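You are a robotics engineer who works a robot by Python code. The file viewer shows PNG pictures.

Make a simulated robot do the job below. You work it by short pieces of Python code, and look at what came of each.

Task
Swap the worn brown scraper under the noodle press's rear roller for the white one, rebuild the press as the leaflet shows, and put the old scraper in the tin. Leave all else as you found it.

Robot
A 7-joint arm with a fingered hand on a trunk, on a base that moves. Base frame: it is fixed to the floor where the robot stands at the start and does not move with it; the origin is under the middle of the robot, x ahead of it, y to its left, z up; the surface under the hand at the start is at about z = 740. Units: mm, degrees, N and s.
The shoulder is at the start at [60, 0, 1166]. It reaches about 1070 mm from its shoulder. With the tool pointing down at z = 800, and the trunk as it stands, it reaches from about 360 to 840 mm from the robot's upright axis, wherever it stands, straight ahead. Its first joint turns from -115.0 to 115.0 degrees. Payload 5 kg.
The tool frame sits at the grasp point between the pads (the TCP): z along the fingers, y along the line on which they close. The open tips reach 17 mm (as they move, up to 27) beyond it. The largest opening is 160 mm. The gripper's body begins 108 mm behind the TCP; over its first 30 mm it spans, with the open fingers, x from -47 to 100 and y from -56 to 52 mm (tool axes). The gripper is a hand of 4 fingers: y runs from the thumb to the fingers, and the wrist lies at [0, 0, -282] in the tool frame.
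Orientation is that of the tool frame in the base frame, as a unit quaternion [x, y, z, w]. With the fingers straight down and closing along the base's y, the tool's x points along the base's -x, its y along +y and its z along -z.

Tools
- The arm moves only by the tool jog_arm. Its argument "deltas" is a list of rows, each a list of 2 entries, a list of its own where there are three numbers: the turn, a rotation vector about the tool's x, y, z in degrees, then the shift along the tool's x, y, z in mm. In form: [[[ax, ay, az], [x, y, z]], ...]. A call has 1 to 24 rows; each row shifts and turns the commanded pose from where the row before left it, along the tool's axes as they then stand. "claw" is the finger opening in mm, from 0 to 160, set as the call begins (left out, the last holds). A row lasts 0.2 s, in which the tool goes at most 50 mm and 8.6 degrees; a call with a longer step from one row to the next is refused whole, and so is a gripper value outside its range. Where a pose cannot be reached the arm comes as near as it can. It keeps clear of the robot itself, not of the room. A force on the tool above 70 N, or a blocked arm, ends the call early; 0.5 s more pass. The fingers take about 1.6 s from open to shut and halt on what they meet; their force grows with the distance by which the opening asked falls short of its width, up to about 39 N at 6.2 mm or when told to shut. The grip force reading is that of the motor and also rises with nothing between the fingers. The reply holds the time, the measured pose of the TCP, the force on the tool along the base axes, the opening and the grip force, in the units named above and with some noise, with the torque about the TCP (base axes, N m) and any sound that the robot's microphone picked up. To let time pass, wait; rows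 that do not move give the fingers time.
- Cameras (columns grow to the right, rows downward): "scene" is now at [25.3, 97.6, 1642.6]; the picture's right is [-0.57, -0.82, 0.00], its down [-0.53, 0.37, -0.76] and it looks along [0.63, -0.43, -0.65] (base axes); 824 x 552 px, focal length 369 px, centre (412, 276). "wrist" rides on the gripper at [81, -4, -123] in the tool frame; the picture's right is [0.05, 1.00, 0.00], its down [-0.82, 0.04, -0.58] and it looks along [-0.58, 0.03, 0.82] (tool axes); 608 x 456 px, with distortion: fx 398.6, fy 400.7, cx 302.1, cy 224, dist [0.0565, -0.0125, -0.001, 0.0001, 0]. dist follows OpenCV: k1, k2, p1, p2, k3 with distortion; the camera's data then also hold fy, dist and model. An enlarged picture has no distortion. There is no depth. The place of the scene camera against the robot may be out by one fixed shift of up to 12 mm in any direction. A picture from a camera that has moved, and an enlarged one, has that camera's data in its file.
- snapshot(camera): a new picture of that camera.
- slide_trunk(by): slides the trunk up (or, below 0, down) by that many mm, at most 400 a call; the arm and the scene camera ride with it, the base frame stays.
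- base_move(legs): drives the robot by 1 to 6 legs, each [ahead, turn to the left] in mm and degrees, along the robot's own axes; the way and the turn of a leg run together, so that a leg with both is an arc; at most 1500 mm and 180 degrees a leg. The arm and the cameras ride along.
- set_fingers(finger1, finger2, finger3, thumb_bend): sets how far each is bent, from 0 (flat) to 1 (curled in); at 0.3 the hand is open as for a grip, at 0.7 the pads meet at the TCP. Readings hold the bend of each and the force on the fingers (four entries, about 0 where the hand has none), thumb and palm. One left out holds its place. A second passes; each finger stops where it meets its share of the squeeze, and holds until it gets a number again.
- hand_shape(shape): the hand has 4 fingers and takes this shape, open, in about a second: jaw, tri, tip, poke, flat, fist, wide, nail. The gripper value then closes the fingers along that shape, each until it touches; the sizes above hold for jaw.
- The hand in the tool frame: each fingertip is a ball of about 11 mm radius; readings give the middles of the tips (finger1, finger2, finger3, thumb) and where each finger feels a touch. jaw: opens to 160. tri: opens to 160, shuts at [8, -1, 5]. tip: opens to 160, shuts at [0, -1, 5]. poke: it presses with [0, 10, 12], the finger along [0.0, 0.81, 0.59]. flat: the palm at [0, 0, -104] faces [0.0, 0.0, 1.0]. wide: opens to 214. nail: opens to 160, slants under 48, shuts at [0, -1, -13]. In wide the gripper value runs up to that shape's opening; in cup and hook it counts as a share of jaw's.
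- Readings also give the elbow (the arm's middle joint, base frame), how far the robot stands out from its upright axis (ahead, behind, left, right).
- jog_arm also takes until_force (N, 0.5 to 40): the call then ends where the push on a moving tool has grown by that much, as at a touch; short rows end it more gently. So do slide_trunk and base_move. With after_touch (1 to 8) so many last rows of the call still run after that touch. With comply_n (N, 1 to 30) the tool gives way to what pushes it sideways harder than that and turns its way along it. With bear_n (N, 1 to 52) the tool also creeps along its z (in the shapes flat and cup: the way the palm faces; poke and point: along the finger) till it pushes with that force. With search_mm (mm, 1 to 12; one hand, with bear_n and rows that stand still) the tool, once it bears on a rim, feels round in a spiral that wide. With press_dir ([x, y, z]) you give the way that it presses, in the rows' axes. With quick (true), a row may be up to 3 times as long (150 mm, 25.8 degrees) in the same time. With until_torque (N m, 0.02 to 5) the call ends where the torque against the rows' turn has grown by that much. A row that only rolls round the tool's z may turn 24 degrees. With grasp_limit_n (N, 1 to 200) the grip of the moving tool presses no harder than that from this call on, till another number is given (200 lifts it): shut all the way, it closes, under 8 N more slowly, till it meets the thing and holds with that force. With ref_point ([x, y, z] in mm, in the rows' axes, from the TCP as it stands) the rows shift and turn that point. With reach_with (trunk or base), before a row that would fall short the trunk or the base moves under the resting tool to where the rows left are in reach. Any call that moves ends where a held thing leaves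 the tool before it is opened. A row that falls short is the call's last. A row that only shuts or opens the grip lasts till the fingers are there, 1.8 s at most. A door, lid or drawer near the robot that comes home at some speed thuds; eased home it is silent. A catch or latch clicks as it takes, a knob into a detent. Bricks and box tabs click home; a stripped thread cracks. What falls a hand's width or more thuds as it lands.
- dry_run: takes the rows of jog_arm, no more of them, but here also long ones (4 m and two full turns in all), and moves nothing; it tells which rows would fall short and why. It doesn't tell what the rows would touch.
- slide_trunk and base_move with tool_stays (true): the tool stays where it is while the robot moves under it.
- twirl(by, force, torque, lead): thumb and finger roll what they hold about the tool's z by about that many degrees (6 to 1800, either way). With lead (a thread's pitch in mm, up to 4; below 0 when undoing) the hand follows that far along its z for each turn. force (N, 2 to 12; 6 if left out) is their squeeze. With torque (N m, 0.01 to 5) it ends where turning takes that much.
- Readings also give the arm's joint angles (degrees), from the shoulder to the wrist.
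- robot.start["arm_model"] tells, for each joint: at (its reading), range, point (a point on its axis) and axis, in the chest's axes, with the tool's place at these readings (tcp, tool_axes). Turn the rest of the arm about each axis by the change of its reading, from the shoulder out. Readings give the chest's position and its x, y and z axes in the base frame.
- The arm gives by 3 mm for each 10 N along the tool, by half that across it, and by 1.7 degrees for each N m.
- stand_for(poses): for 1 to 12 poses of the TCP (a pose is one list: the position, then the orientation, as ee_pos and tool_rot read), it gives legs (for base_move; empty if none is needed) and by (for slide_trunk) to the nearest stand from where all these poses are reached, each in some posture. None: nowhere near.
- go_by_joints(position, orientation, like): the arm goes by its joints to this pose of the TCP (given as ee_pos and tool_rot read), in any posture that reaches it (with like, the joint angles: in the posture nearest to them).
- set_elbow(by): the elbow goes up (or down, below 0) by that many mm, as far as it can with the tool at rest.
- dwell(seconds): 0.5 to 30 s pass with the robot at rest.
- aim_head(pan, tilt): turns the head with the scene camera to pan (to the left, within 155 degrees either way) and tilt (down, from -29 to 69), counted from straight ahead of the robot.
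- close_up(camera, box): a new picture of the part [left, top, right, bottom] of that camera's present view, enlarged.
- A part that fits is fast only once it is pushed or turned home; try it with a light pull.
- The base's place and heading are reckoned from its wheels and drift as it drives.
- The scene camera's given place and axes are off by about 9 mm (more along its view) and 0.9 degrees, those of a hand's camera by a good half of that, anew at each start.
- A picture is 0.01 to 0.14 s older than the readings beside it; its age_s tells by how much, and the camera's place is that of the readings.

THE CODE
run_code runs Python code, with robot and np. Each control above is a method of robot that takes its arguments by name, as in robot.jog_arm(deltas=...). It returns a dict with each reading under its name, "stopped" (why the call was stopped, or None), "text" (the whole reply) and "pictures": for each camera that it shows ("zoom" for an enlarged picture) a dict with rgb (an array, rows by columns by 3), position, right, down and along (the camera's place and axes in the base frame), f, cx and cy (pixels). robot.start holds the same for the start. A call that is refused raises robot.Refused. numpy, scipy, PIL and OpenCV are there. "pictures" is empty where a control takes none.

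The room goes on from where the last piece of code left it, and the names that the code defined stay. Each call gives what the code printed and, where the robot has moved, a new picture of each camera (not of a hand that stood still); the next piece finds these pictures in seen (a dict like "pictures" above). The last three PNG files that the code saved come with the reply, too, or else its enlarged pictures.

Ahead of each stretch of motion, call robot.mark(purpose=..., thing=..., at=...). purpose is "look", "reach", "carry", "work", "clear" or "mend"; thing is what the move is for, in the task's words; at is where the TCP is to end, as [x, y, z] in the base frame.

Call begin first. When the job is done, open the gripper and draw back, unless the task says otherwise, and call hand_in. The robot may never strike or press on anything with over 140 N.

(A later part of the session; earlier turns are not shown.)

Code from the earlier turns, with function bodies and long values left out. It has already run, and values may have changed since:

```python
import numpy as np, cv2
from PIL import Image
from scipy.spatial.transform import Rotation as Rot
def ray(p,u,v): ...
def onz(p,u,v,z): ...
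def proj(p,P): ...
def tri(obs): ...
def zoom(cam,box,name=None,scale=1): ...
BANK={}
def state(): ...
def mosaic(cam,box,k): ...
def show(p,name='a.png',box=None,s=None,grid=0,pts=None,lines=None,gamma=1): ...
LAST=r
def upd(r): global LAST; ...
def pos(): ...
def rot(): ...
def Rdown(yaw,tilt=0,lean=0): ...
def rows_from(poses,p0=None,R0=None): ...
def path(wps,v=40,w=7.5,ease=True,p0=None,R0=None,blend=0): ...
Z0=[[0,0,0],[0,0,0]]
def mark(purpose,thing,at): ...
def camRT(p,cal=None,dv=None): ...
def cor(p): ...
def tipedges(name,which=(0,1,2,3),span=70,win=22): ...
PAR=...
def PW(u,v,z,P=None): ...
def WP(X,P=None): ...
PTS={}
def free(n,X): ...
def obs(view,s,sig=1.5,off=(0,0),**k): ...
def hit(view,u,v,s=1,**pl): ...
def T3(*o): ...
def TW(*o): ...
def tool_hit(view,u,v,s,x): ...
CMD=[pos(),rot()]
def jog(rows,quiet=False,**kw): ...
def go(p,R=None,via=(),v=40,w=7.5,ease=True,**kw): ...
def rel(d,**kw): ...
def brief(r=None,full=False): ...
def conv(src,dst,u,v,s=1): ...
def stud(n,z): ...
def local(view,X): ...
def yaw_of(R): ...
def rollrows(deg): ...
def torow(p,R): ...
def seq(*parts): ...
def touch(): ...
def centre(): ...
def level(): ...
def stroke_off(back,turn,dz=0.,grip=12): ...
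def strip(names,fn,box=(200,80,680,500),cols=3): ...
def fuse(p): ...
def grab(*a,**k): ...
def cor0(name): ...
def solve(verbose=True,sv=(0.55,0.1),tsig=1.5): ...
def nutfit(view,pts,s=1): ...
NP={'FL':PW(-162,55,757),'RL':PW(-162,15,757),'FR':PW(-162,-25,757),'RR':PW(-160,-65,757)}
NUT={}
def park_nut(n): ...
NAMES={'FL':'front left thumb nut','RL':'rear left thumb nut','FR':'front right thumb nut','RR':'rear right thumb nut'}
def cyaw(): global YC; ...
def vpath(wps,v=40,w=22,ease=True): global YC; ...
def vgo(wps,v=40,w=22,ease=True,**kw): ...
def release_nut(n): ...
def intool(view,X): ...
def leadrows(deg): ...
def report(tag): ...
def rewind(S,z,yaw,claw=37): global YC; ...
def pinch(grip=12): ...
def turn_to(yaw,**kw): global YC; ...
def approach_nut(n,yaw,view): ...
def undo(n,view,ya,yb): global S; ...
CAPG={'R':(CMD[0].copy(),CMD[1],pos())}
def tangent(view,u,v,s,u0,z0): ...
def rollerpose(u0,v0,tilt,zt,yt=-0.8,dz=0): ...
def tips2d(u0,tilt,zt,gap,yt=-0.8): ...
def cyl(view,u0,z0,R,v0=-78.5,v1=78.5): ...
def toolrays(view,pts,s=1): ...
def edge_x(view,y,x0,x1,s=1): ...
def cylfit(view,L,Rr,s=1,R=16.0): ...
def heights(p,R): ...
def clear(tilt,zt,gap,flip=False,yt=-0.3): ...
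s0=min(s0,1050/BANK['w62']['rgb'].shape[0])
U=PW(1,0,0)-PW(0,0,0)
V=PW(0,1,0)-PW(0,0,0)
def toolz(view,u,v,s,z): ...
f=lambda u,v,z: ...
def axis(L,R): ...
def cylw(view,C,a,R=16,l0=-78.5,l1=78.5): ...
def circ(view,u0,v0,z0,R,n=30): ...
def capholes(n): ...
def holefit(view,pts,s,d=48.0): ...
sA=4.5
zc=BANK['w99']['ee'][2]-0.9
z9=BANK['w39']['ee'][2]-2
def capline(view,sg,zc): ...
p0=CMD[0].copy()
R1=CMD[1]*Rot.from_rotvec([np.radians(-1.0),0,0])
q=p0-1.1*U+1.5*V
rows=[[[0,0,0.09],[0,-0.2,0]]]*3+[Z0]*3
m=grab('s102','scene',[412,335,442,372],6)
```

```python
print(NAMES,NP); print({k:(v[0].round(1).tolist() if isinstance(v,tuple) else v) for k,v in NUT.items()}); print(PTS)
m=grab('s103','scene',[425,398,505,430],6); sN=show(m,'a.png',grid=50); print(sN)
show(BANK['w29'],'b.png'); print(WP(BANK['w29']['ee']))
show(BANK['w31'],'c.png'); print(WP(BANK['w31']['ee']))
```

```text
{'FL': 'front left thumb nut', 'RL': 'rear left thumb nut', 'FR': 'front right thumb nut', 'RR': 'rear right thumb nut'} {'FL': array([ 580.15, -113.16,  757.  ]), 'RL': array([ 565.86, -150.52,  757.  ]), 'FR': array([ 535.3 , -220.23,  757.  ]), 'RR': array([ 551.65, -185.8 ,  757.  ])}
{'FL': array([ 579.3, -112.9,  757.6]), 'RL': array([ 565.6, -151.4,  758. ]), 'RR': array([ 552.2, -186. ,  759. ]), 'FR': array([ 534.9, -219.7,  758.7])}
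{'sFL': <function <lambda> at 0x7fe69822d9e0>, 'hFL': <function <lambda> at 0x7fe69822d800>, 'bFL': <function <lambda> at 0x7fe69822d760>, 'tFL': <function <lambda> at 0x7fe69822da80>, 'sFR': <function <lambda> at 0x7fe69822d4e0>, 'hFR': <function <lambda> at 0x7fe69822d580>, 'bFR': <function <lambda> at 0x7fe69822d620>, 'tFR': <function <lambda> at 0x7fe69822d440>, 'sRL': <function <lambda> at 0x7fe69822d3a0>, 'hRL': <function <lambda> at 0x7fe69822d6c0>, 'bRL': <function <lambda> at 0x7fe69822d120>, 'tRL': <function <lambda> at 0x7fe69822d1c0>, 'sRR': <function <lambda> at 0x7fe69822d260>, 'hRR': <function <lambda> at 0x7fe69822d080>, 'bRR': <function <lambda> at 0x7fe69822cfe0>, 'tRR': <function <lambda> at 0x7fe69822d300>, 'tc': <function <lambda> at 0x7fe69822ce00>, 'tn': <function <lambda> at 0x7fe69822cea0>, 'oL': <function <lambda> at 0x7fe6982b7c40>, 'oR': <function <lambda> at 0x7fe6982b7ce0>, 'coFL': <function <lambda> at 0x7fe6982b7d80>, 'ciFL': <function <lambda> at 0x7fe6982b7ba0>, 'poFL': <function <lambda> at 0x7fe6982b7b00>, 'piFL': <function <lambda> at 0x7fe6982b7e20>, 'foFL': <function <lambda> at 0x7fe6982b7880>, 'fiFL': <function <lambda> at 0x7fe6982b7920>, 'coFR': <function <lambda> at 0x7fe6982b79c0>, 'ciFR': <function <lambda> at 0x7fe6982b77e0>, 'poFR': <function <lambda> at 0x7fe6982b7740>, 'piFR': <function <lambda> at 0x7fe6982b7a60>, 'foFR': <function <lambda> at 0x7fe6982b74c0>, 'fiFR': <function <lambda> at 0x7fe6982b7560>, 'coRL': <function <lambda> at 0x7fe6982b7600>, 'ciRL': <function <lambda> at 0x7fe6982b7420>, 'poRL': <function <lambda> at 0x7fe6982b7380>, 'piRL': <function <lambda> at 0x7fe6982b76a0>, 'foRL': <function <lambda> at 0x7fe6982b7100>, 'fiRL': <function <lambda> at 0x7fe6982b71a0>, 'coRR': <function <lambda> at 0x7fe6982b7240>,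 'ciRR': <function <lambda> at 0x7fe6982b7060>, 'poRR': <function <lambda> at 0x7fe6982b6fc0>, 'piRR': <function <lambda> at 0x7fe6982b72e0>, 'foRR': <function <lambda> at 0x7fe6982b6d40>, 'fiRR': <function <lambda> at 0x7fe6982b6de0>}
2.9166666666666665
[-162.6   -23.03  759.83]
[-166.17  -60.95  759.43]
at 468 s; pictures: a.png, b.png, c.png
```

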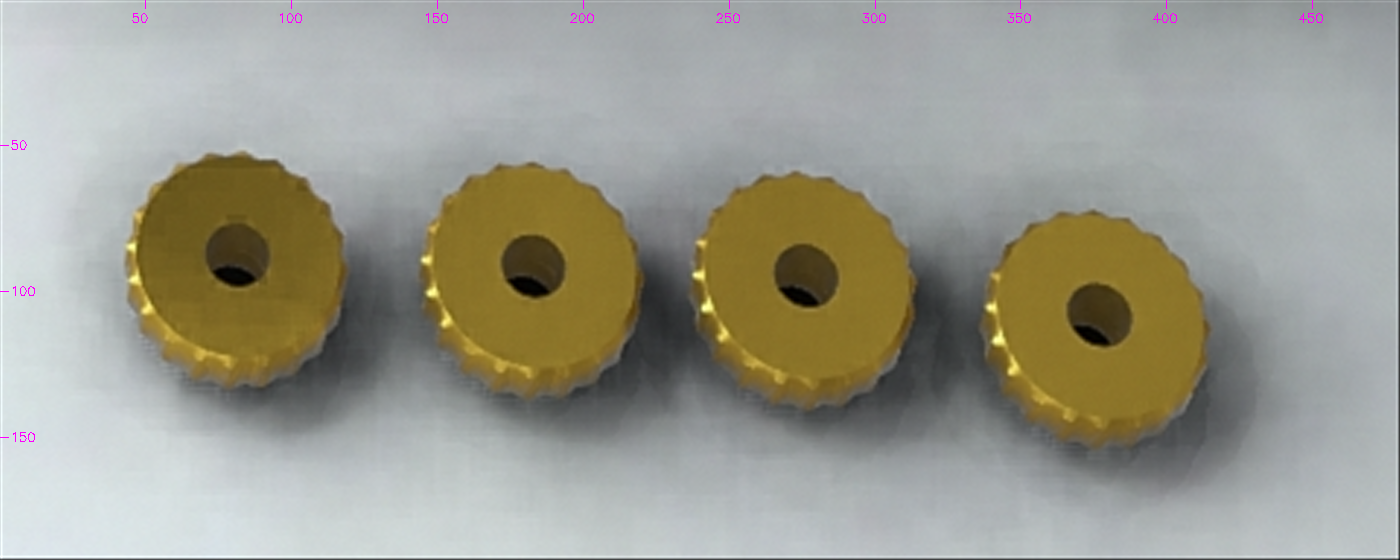

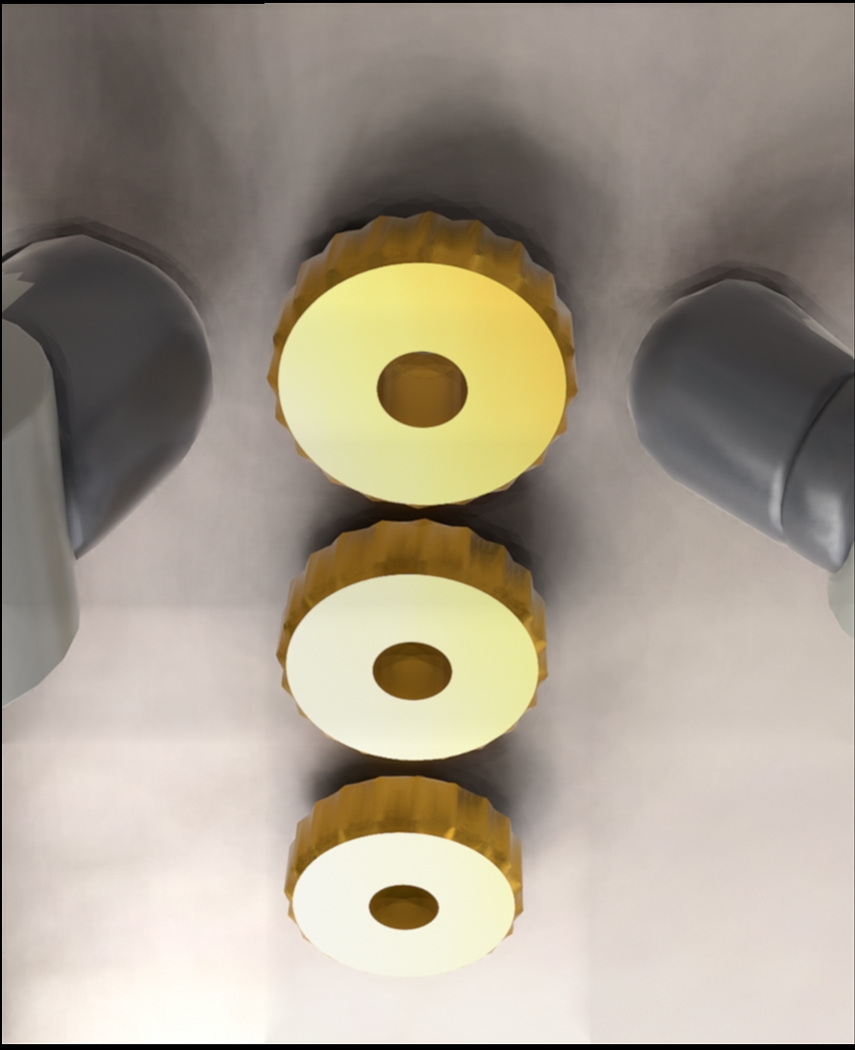

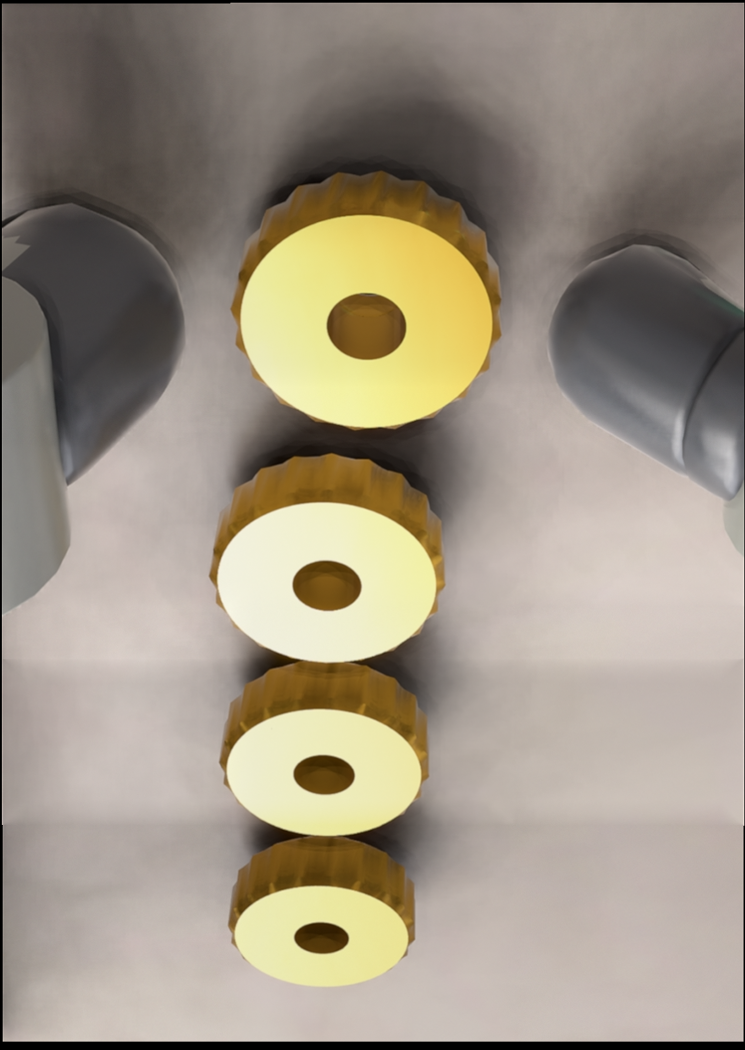

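```python
for k in ['s2','s2full','s2b','s3','s4','s6','s8','s9h','s12']: print(k,BANK[k]['rgb'].shape)
th=[]
for k in ['s2','s2full','s2b','s3','s4','s6','s8','s9h','s12']:
    im=Image.fromarray(BANK[k]['rgb']); im.thumbnail((460,340)); c=Image.new('RGB',(460,340)); c.paste(im,(0,0)); th.append(np.array(c))
Image.fromarray(np.vstack([np.hstack(th[i:i+3]) for i in (0,3,6)])).save('a.png')
import os; print([f for f in os.listdir('.') if f.endswith('.png')])
m=grab('s104','scene',[0,375,100,535],6); show(m,'b.png')
```

```text
s2 (720, 960, 3)
s2full (552, 824, 3)
s2b (1170, 960, 3)
s3 (720, 960, 3)
s4 (1080, 960, 3)
s6 (720, 960, 3)
s8 (720, 960, 3)
s9h (510, 780, 3)
s12 (720, 960, 3)
['a.png', 'c.png', 'b.png']
at 468 s; pictures: a.png, b.png
```

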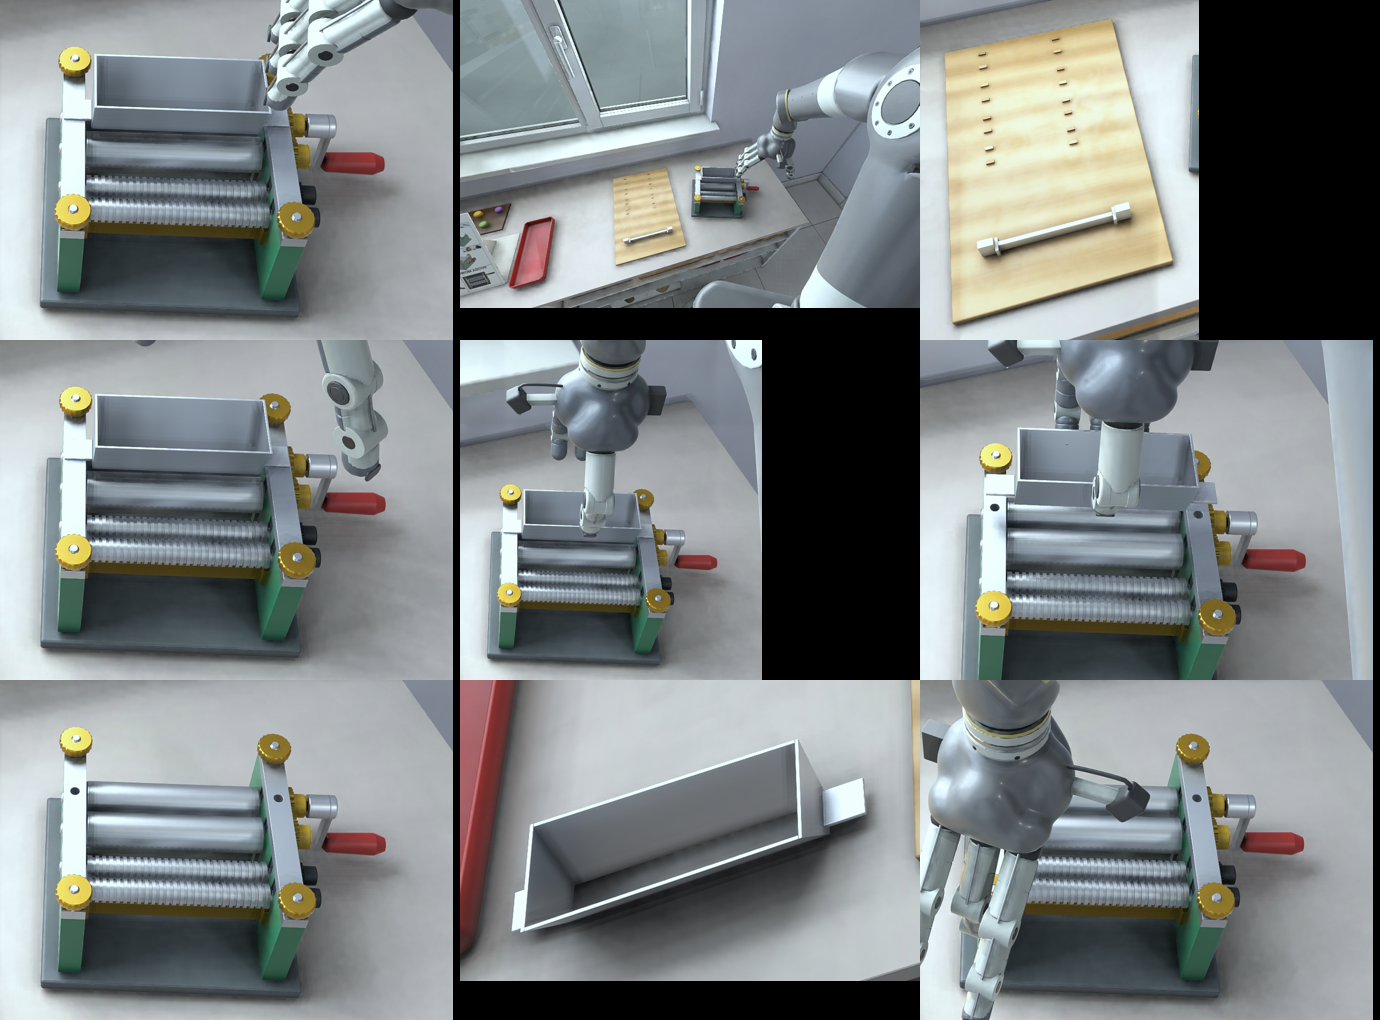

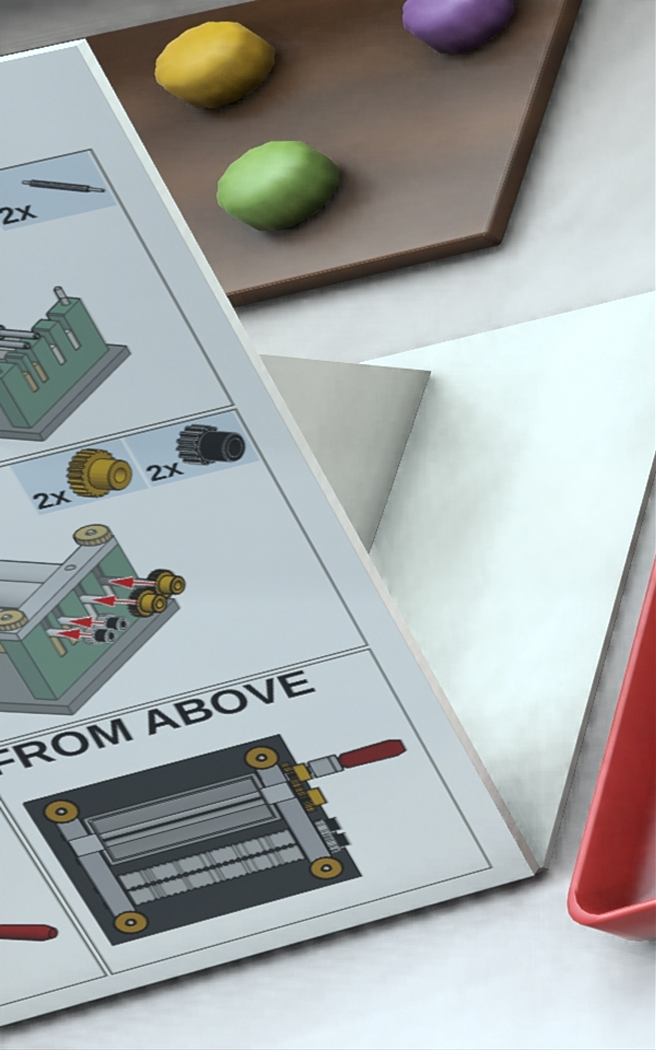

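```python
c=cor('s103'); NS={n:onz(c,u/sN,v/sN,753.7) for n,(u,v) in dict(FL=(237,255),RL=(533,266),RR=(806,275),FR=(1099,314)).items()}
print({n:(WP(NS[n]).round(1).tolist(),WP(NUT[n]).round(1).tolist()) for n in NS})
mark('clear','left cap bar',PW(-10,90,915))
p0=CMD[0].copy(); R=CMD[1]
r=jog(rows_from([(p0+[0,0,1.5],R),(p0+[0,0,4],R),(p0+[0,0,20],R),(p0-8*U+[0,0,50],Rdown(72))],p0,R),claw=34,quiet=True)
upd(robot.hand_shape(shape='tip')); print(LAST['finger_gap'],LAST['fingertips'])
YC=72
mark('reach',NAMES['FL'],np.r_[NS['FL'][:2],759])
rows=vpath([(PW(-90,80,918),100),(PW(-155,58,880),140),(np.r_[NS['FL'][:2],820],157),(np.r_[NS['FL'][:2],778],159)])
r=jog(rows,quick=True,claw=42); brief(full=True)
m=grab('w105','wrist',[200,100,400,300],4); sW=show(m,'a.png',grid=50,pts=proj(cor('w105'),[NS[n] for n in NS])); print(sW)
```

```text
{'FL': ([-162.7, 54.8, 753.7], [-163.2, 54.8, 757.6]), 'RL': ([-162.6, 14.6, 753.7], [-162.2, 13.9, 758.0]), 'RR': ([-162.4, -22.4, 753.7], [-162.4, -23.2, 759.0]), 'FR': ([-166.3, -61.6, 753.7], [-166.5, -60.8, 758.7])}
159.4 [[30.6, 120.3, -11.2], [-0.3, 89.2, 7.3], [-30.1, 120.9, -12.1], [0.1, -88.0, 5.1]]
t 473.1 pos [580.2, -112.5, 776.8] uvz [-162.5   55.5  776.8] yaw 159.22 z [-0.002, -0.001, -1.0] F [-0.1, 0.1, 0.7] T [0.0, 0.02, 0.01] gap 50.1 grip 3.7
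t 473.1 pos [580.2, -112.5, 776.8] uvz [-162.5   55.5  776.8] yaw 159.22 z [-0.002, -0.001, -1.0] F [-0.1, 0.1, 0.7] T [0.0, 0.02, 0.01] gap 50.1 grip 3.7
    bend: [0.02, 0.59, 0.01, 0.56]
    finger forces: [0.0, 0.0, 0.0, 0.0, 0.1, 0.0]
    fingertips: [[30.1, 122.6, -12.5], [0.6, 31.7, 6.4], [-29.9, 124.9, -15.0], [0.4, -42.2, 4.7]]
    joint angles: [-9.6, 42.0, 20.4, 129.6, -58.0, 19.5, -117.4]
1.3125
at 473 s; pictures: scene, wrist, a.png
```

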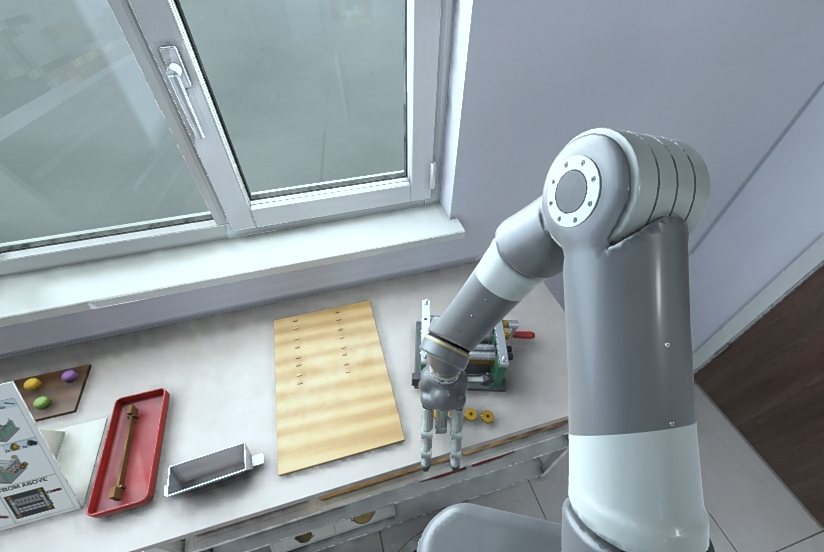

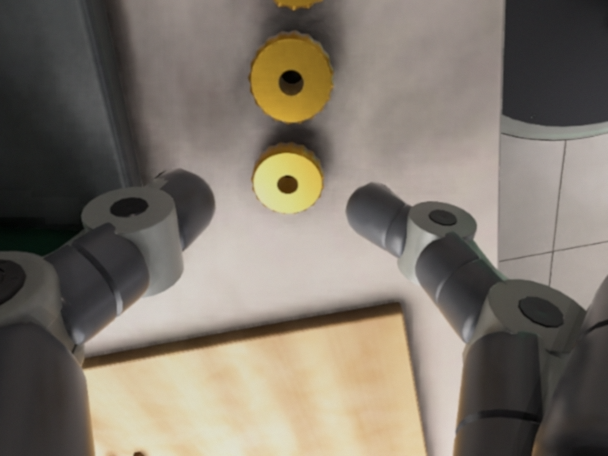

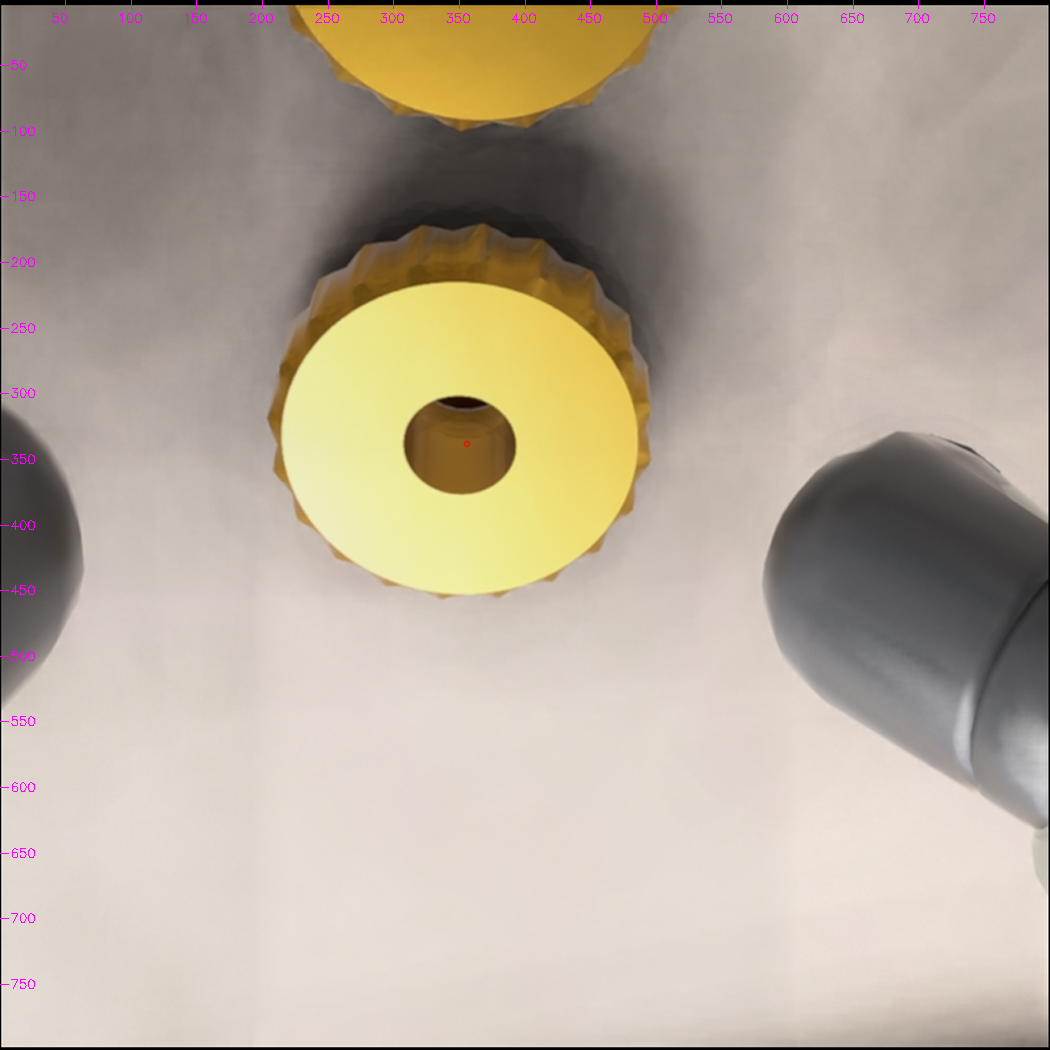

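```python
x=nutfit('w105',[(282,437),(638,440),(458,282),(464,594)],sW); print('nut in tool',x.round(1), 'top z',BANK['w105']['ee'][2]-x[2])
def pick_nut(n,x):
    q=CMD[0]+CMD[1].apply([x[0],x[1]+0.8,0])
    jog(path([(np.r_[q[:2],765],None)],v=13,ease=False,p0=CMD[0],R0=CMD[1]),claw=39,quiet=True)
    r=go(np.r_[q[:2],756.5],None,v=2.5,ease=False,until_force=2.0,quiet=True); report('down')
    r=pinch(10); report('pinch')
pick_nut('FL',x)
m=grab('w106','wrist',[200,100,400,300],4); show(m,'a.png',grid=50)
mark('carry',NAMES['FL'],stud('FL',887))
r=rel([0,0,16],v=8,ease=False,quiet=True); report('lift')
m=grab('w107','wrist',[200,100,400,300],4); show(m,'b.png',grid=50)
```

```text
nut in tool [ 0.1 -1.  23.2] top z 753.8171026433097
t 475.3 pos [580.7, -111.4, 759.0] uvz [-162.4   56.7  759. ] yaw 159.06 z [-0.002, -0.001, -1.0] F [-0.4, 0.5, 1.1] T [-0.03, 0.0, 0.0] gap 39.3 grip 0.0
    touch: [-, -, -, [-0.9, -35.4, 18.7]]
    stopped in row 4: the force on the tool changed by as much as was asked; the commanded pose now lies on the row's line, as far along as the tool got
down t 475.3 uvz [-162.4   56.7  759. ] yaw 159 F [-0.4, 0.5, 1.1] Tz 0.0 gap 39.3 touch [None, None, None, [-0.9, -35.4, 18.7]] j7 -114.2 stopped in row 4: the force on the tool changed by as much as was asked; the commanded pose now lies on the row's line, as far along as the tool got []
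pinch t 476.8 uvz [-162.4   56.7  758.9] yaw 159 F [0.6, 0.1, 0.9] Tz -0.03 gap 24.0 touch [None, [-0.2, 14.8, 6.2], None, [-0.2, -15.5, 6.1]] j7 -114.2  []
lift t 477.7 uvz [-163.    55.5  775.1] yaw 159 F [0.6, 0.1, -1.0] Tz 0.02 gap 23.6 touch [None, [0.1, 14.5, 5.5], None, [-0.3, -12.8, 5.2]] j7 -116.9  []
at 478 s; pictures: scene, wrist, a.png, b.png
```

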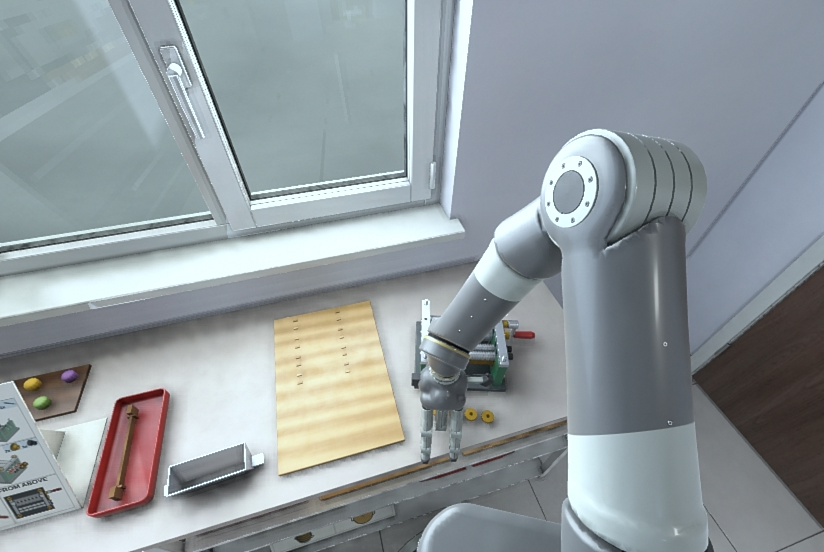

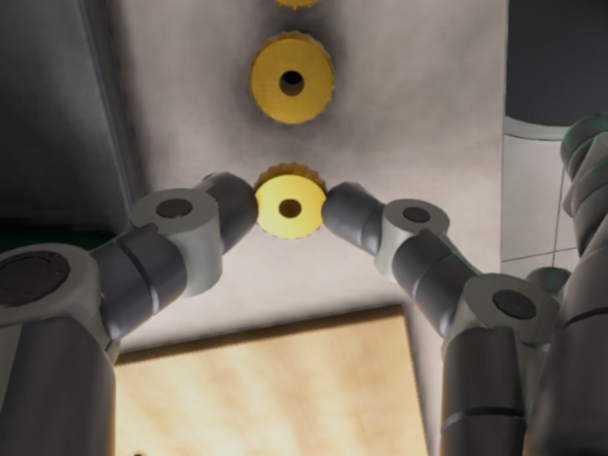

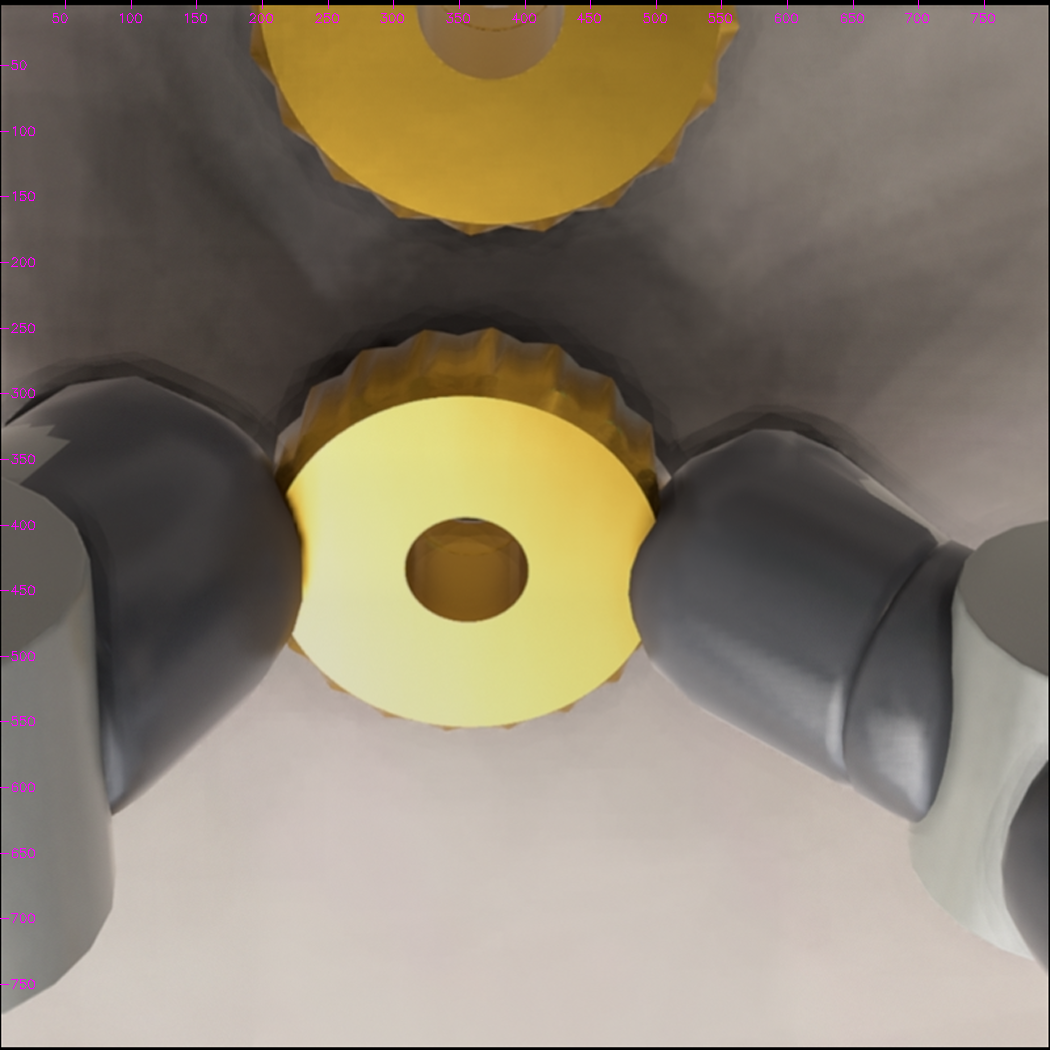

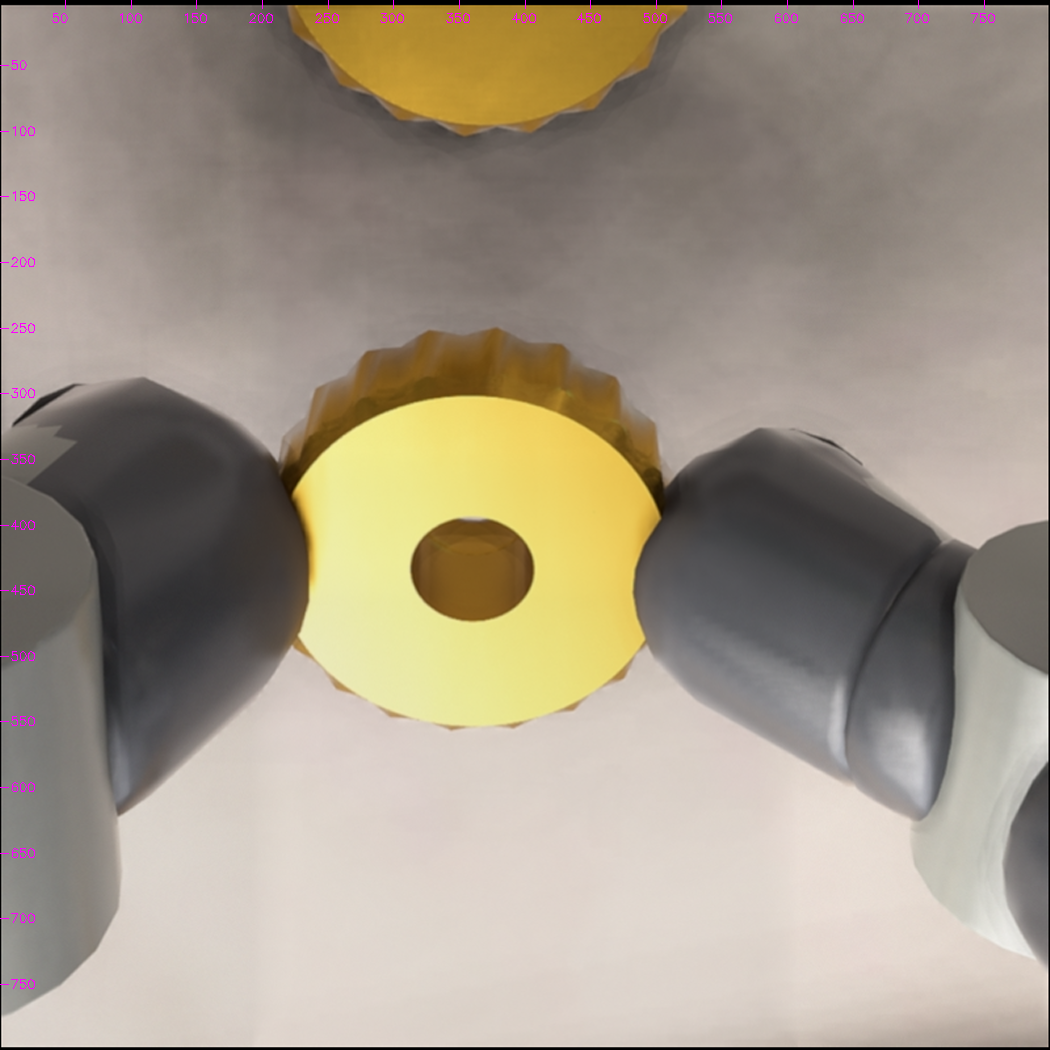

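```python
def holepos(view,u,v,s,z=5.3): return toolz(view,u,v,s,z)
NH=holepos('w107',472.5,569.5,sW); print(NH.round(1), nutfit('w107',[(470,396),(476,726),(300,485),(655,505),(305,648),(640,660)],sW).round(1))
def nut_over(n,yaw,view,NH):
    a=WP(CMD[0]); S=stud(n,903.5)-Rdown(yaw).apply([NH[0],NH[1],0]); b=WP(S); y0=cyaw()
    w=[(CMD[0]+[0,0,70],None),(PW(-148,a[1]+0.15*(b[1]-a[1]),895),y0+0.3*(yaw-y0))]
    if b[0]>0: w+=[(PW(-30,a[1]+0.6*(b[1]-a[1]),925),y0+0.7*(yaw-y0))]
    w+=[(S+[0,0,13]-7*U,yaw),(S,yaw)]
    r=jog(vpath(w,v=36),quick=False,quiet=True); report('above')
    m=grab(view); P=[PTS[k+n](PAR) for k in ('s','ci','co','pi','fi')]+[PTS['oR'](PAR),PTS['oL'](PAR)]+[stud(k,879) for k in ('FL','FR','RL','RR')]
    show(m,'a.png',pts=proj(cor(view),P))
nut_over('FL',159,'w108',NH)
m=grab('s108','scene',[400,325,460,385],6); show(m,'b.png',pts=proj(cor('s108'),[stud('FL',879),stud('FL',863),pos()+rot().apply(NH)]))
```

```text
[0.2 0.5 5.3] [0.6 0.6 4.4]
above t 479.6 uvz [-76.6  89.2 904.5] yaw 159 F [-0.5, 0.6, -0.8] Tz -0.03 gap 23.4 touch [None, [-0.4, 13.5, 5.8], None, [-0.3, -13.9, 4.4]] j7 -144.4  []
at 480 s; pictures: scene, wrist, a.png, b.png
```

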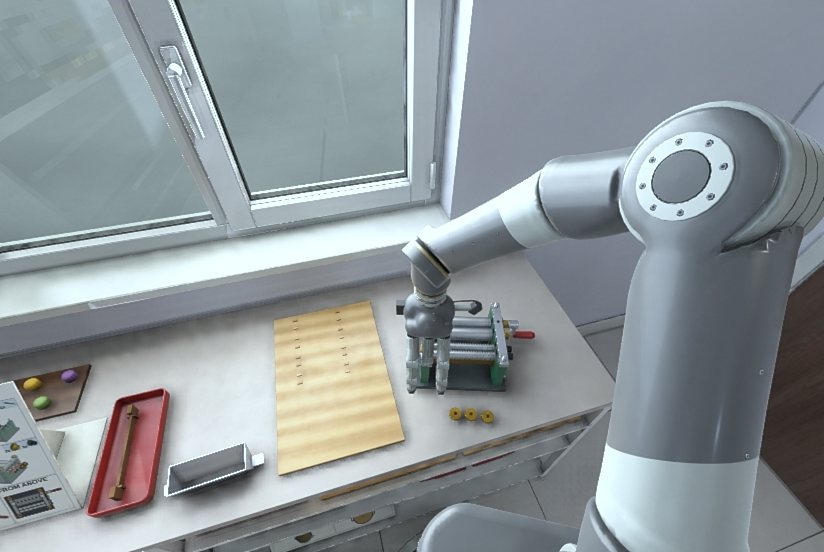

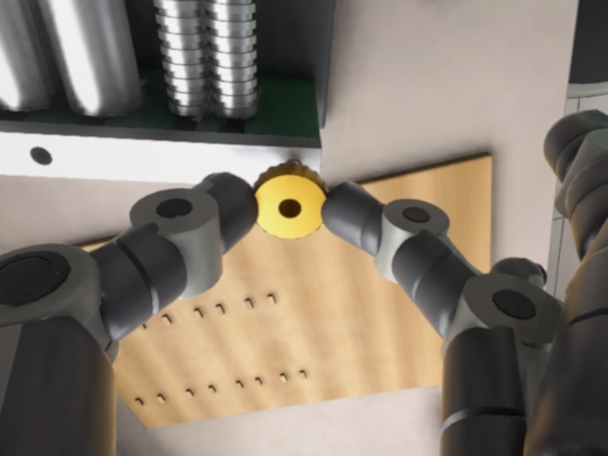

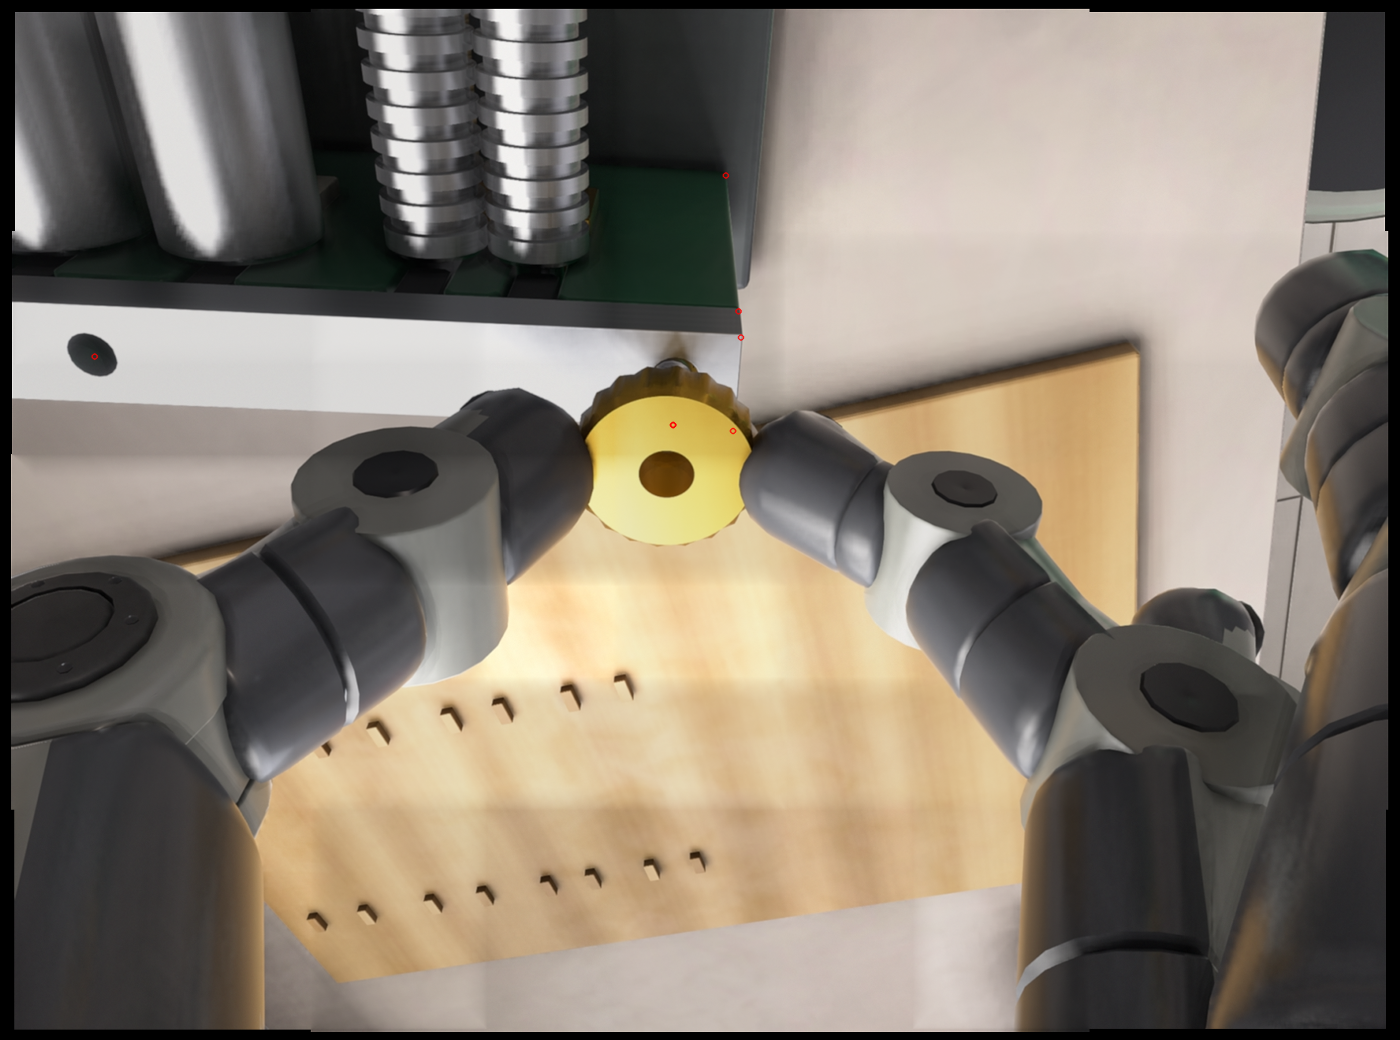

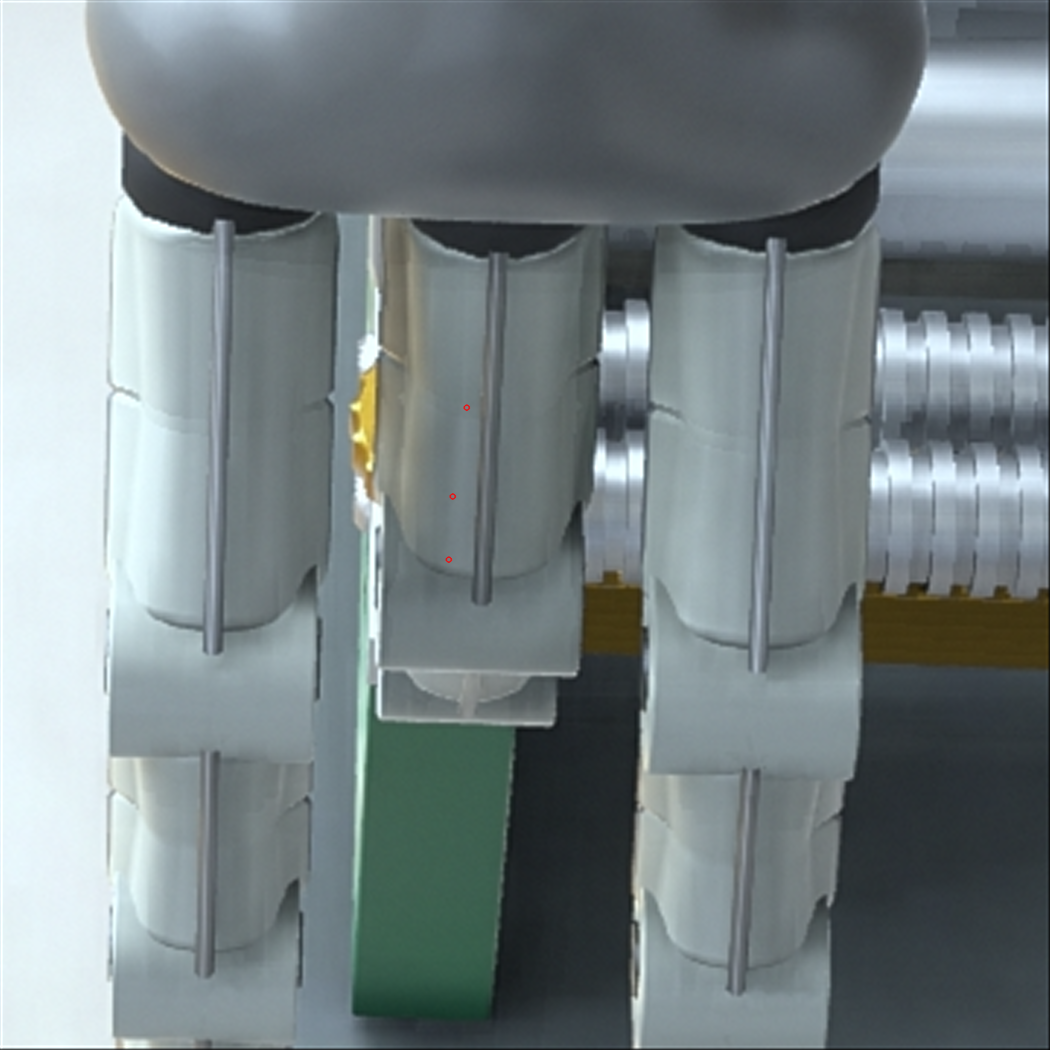

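```python
def studview(n,view,NH,file='a.png'):
    m=grab(view,'wrist',[245,130,335,245],6); S=stud(n,863); c=cor(view)
    ring=lambda C,r_:proj(c,[C+r_*np.array([np.cos(t),np.sin(t),0]) for t in np.linspace(0,2*np.pi,40)])
    Rt=Rot.from_quat(m['q']); Nw=m['ee']+Rt.apply(NH)
    L=[ring(S,4.9),ring(S,4.0),ring(Nw,4.5),ring(Nw,13.9)]
    s_=show(m,file,lines=L,grid=50)
    print('scale',s_,'stud top in tool',intool(view,stud(n,879)).round(1),'stud-nut (base)',(stud(n,879)-Nw)[:2].round(1),'uv',(WP(stud(n,879))-WP(Nw))[:2].round(1))
studview('FL','w109',NH)
```

```text
scale 1.5217391304347827 stud top in tool [-1.8  1.  24.5] stud-nut (base) [0.1 2. ] uv [-0.6  2. ]
at 480 s; pictures: a.png
```

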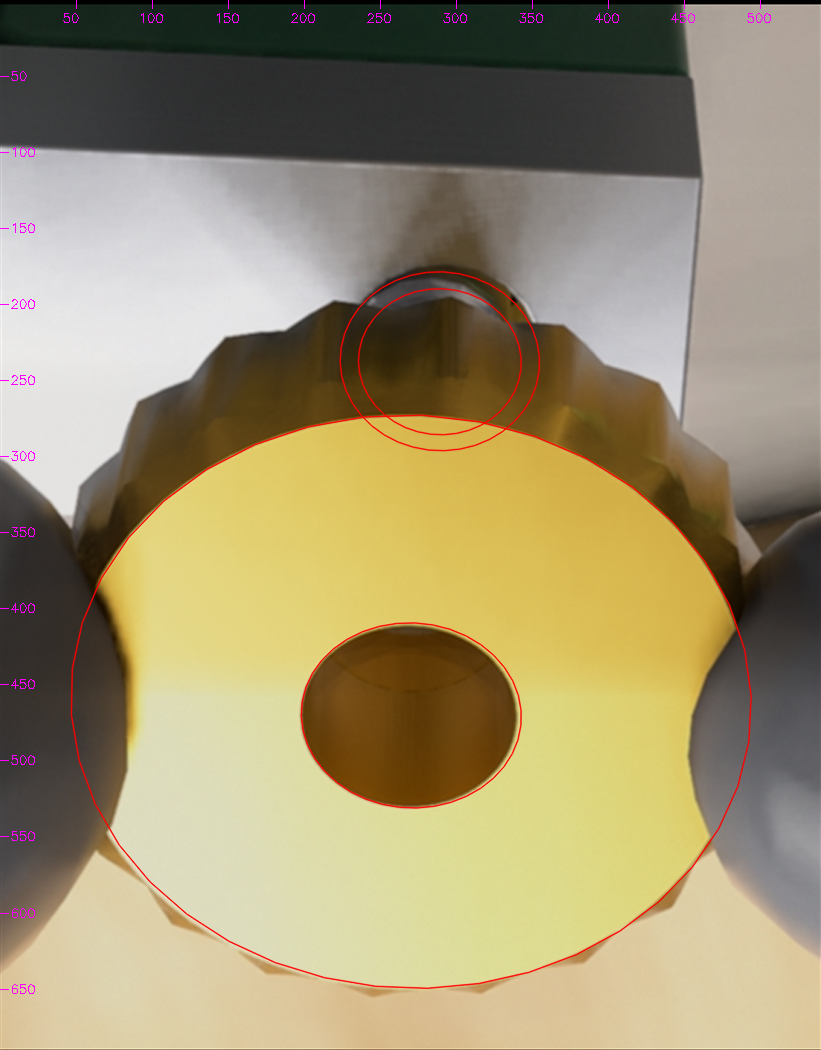

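```python
def set_nut(du,dv):
    p0=CMD[0].copy(); q=p0+du*U+dv*V; R1=Rdown(cyaw())
    rows=path([(q+[0,0,-2.5],R1)],v=7,ease=False,p0=p0,R0=CMD[1])+path([(np.r_[q[:2],883.5],R1)],v=3,ease=False,p0=q+[0,0,-2.5],R0=R1)
    r=jog(rows,until_force=2.5,quiet=True); report('set')
set_nut(-0.8,1.6)
m=grab('w110','wrist',[245,130,335,245],6); show(m,'a.png',grid=50)
```

```text
t 481.8 pos [672.3, -109.8, 886.9] uvz [-77.4  90.9 886.9] yaw 158.97 z [-0.004, 0.002, -1.0] F [0.1, 0.1, 1.2] T [-0.01, 0.01, 0.03] gap 23.7 grip 9.9
    touch: [-, [-0.4, 13.7, 5.4], -, [-0.4, -14.3, 5.2]]
    stopped in row 8: the force on the tool changed by as much as was asked; the commanded pose now lies on the row's line, as far along as the tool got
set t 481.8 uvz [-77.4  90.9 886.9] yaw 159 F [0.1, 0.1, 1.2] Tz 0.03 gap 23.7 touch [None, [-0.4, 13.7, 5.4], None, [-0.4, -14.3, 5.2]] j7 -142.1 stopped in row 8: the force on the tool changed by as much as was asked; the commanded pose now lies on the row's line, as far along as the tool got []
at 482 s; pictures: scene, wrist, a.png
```

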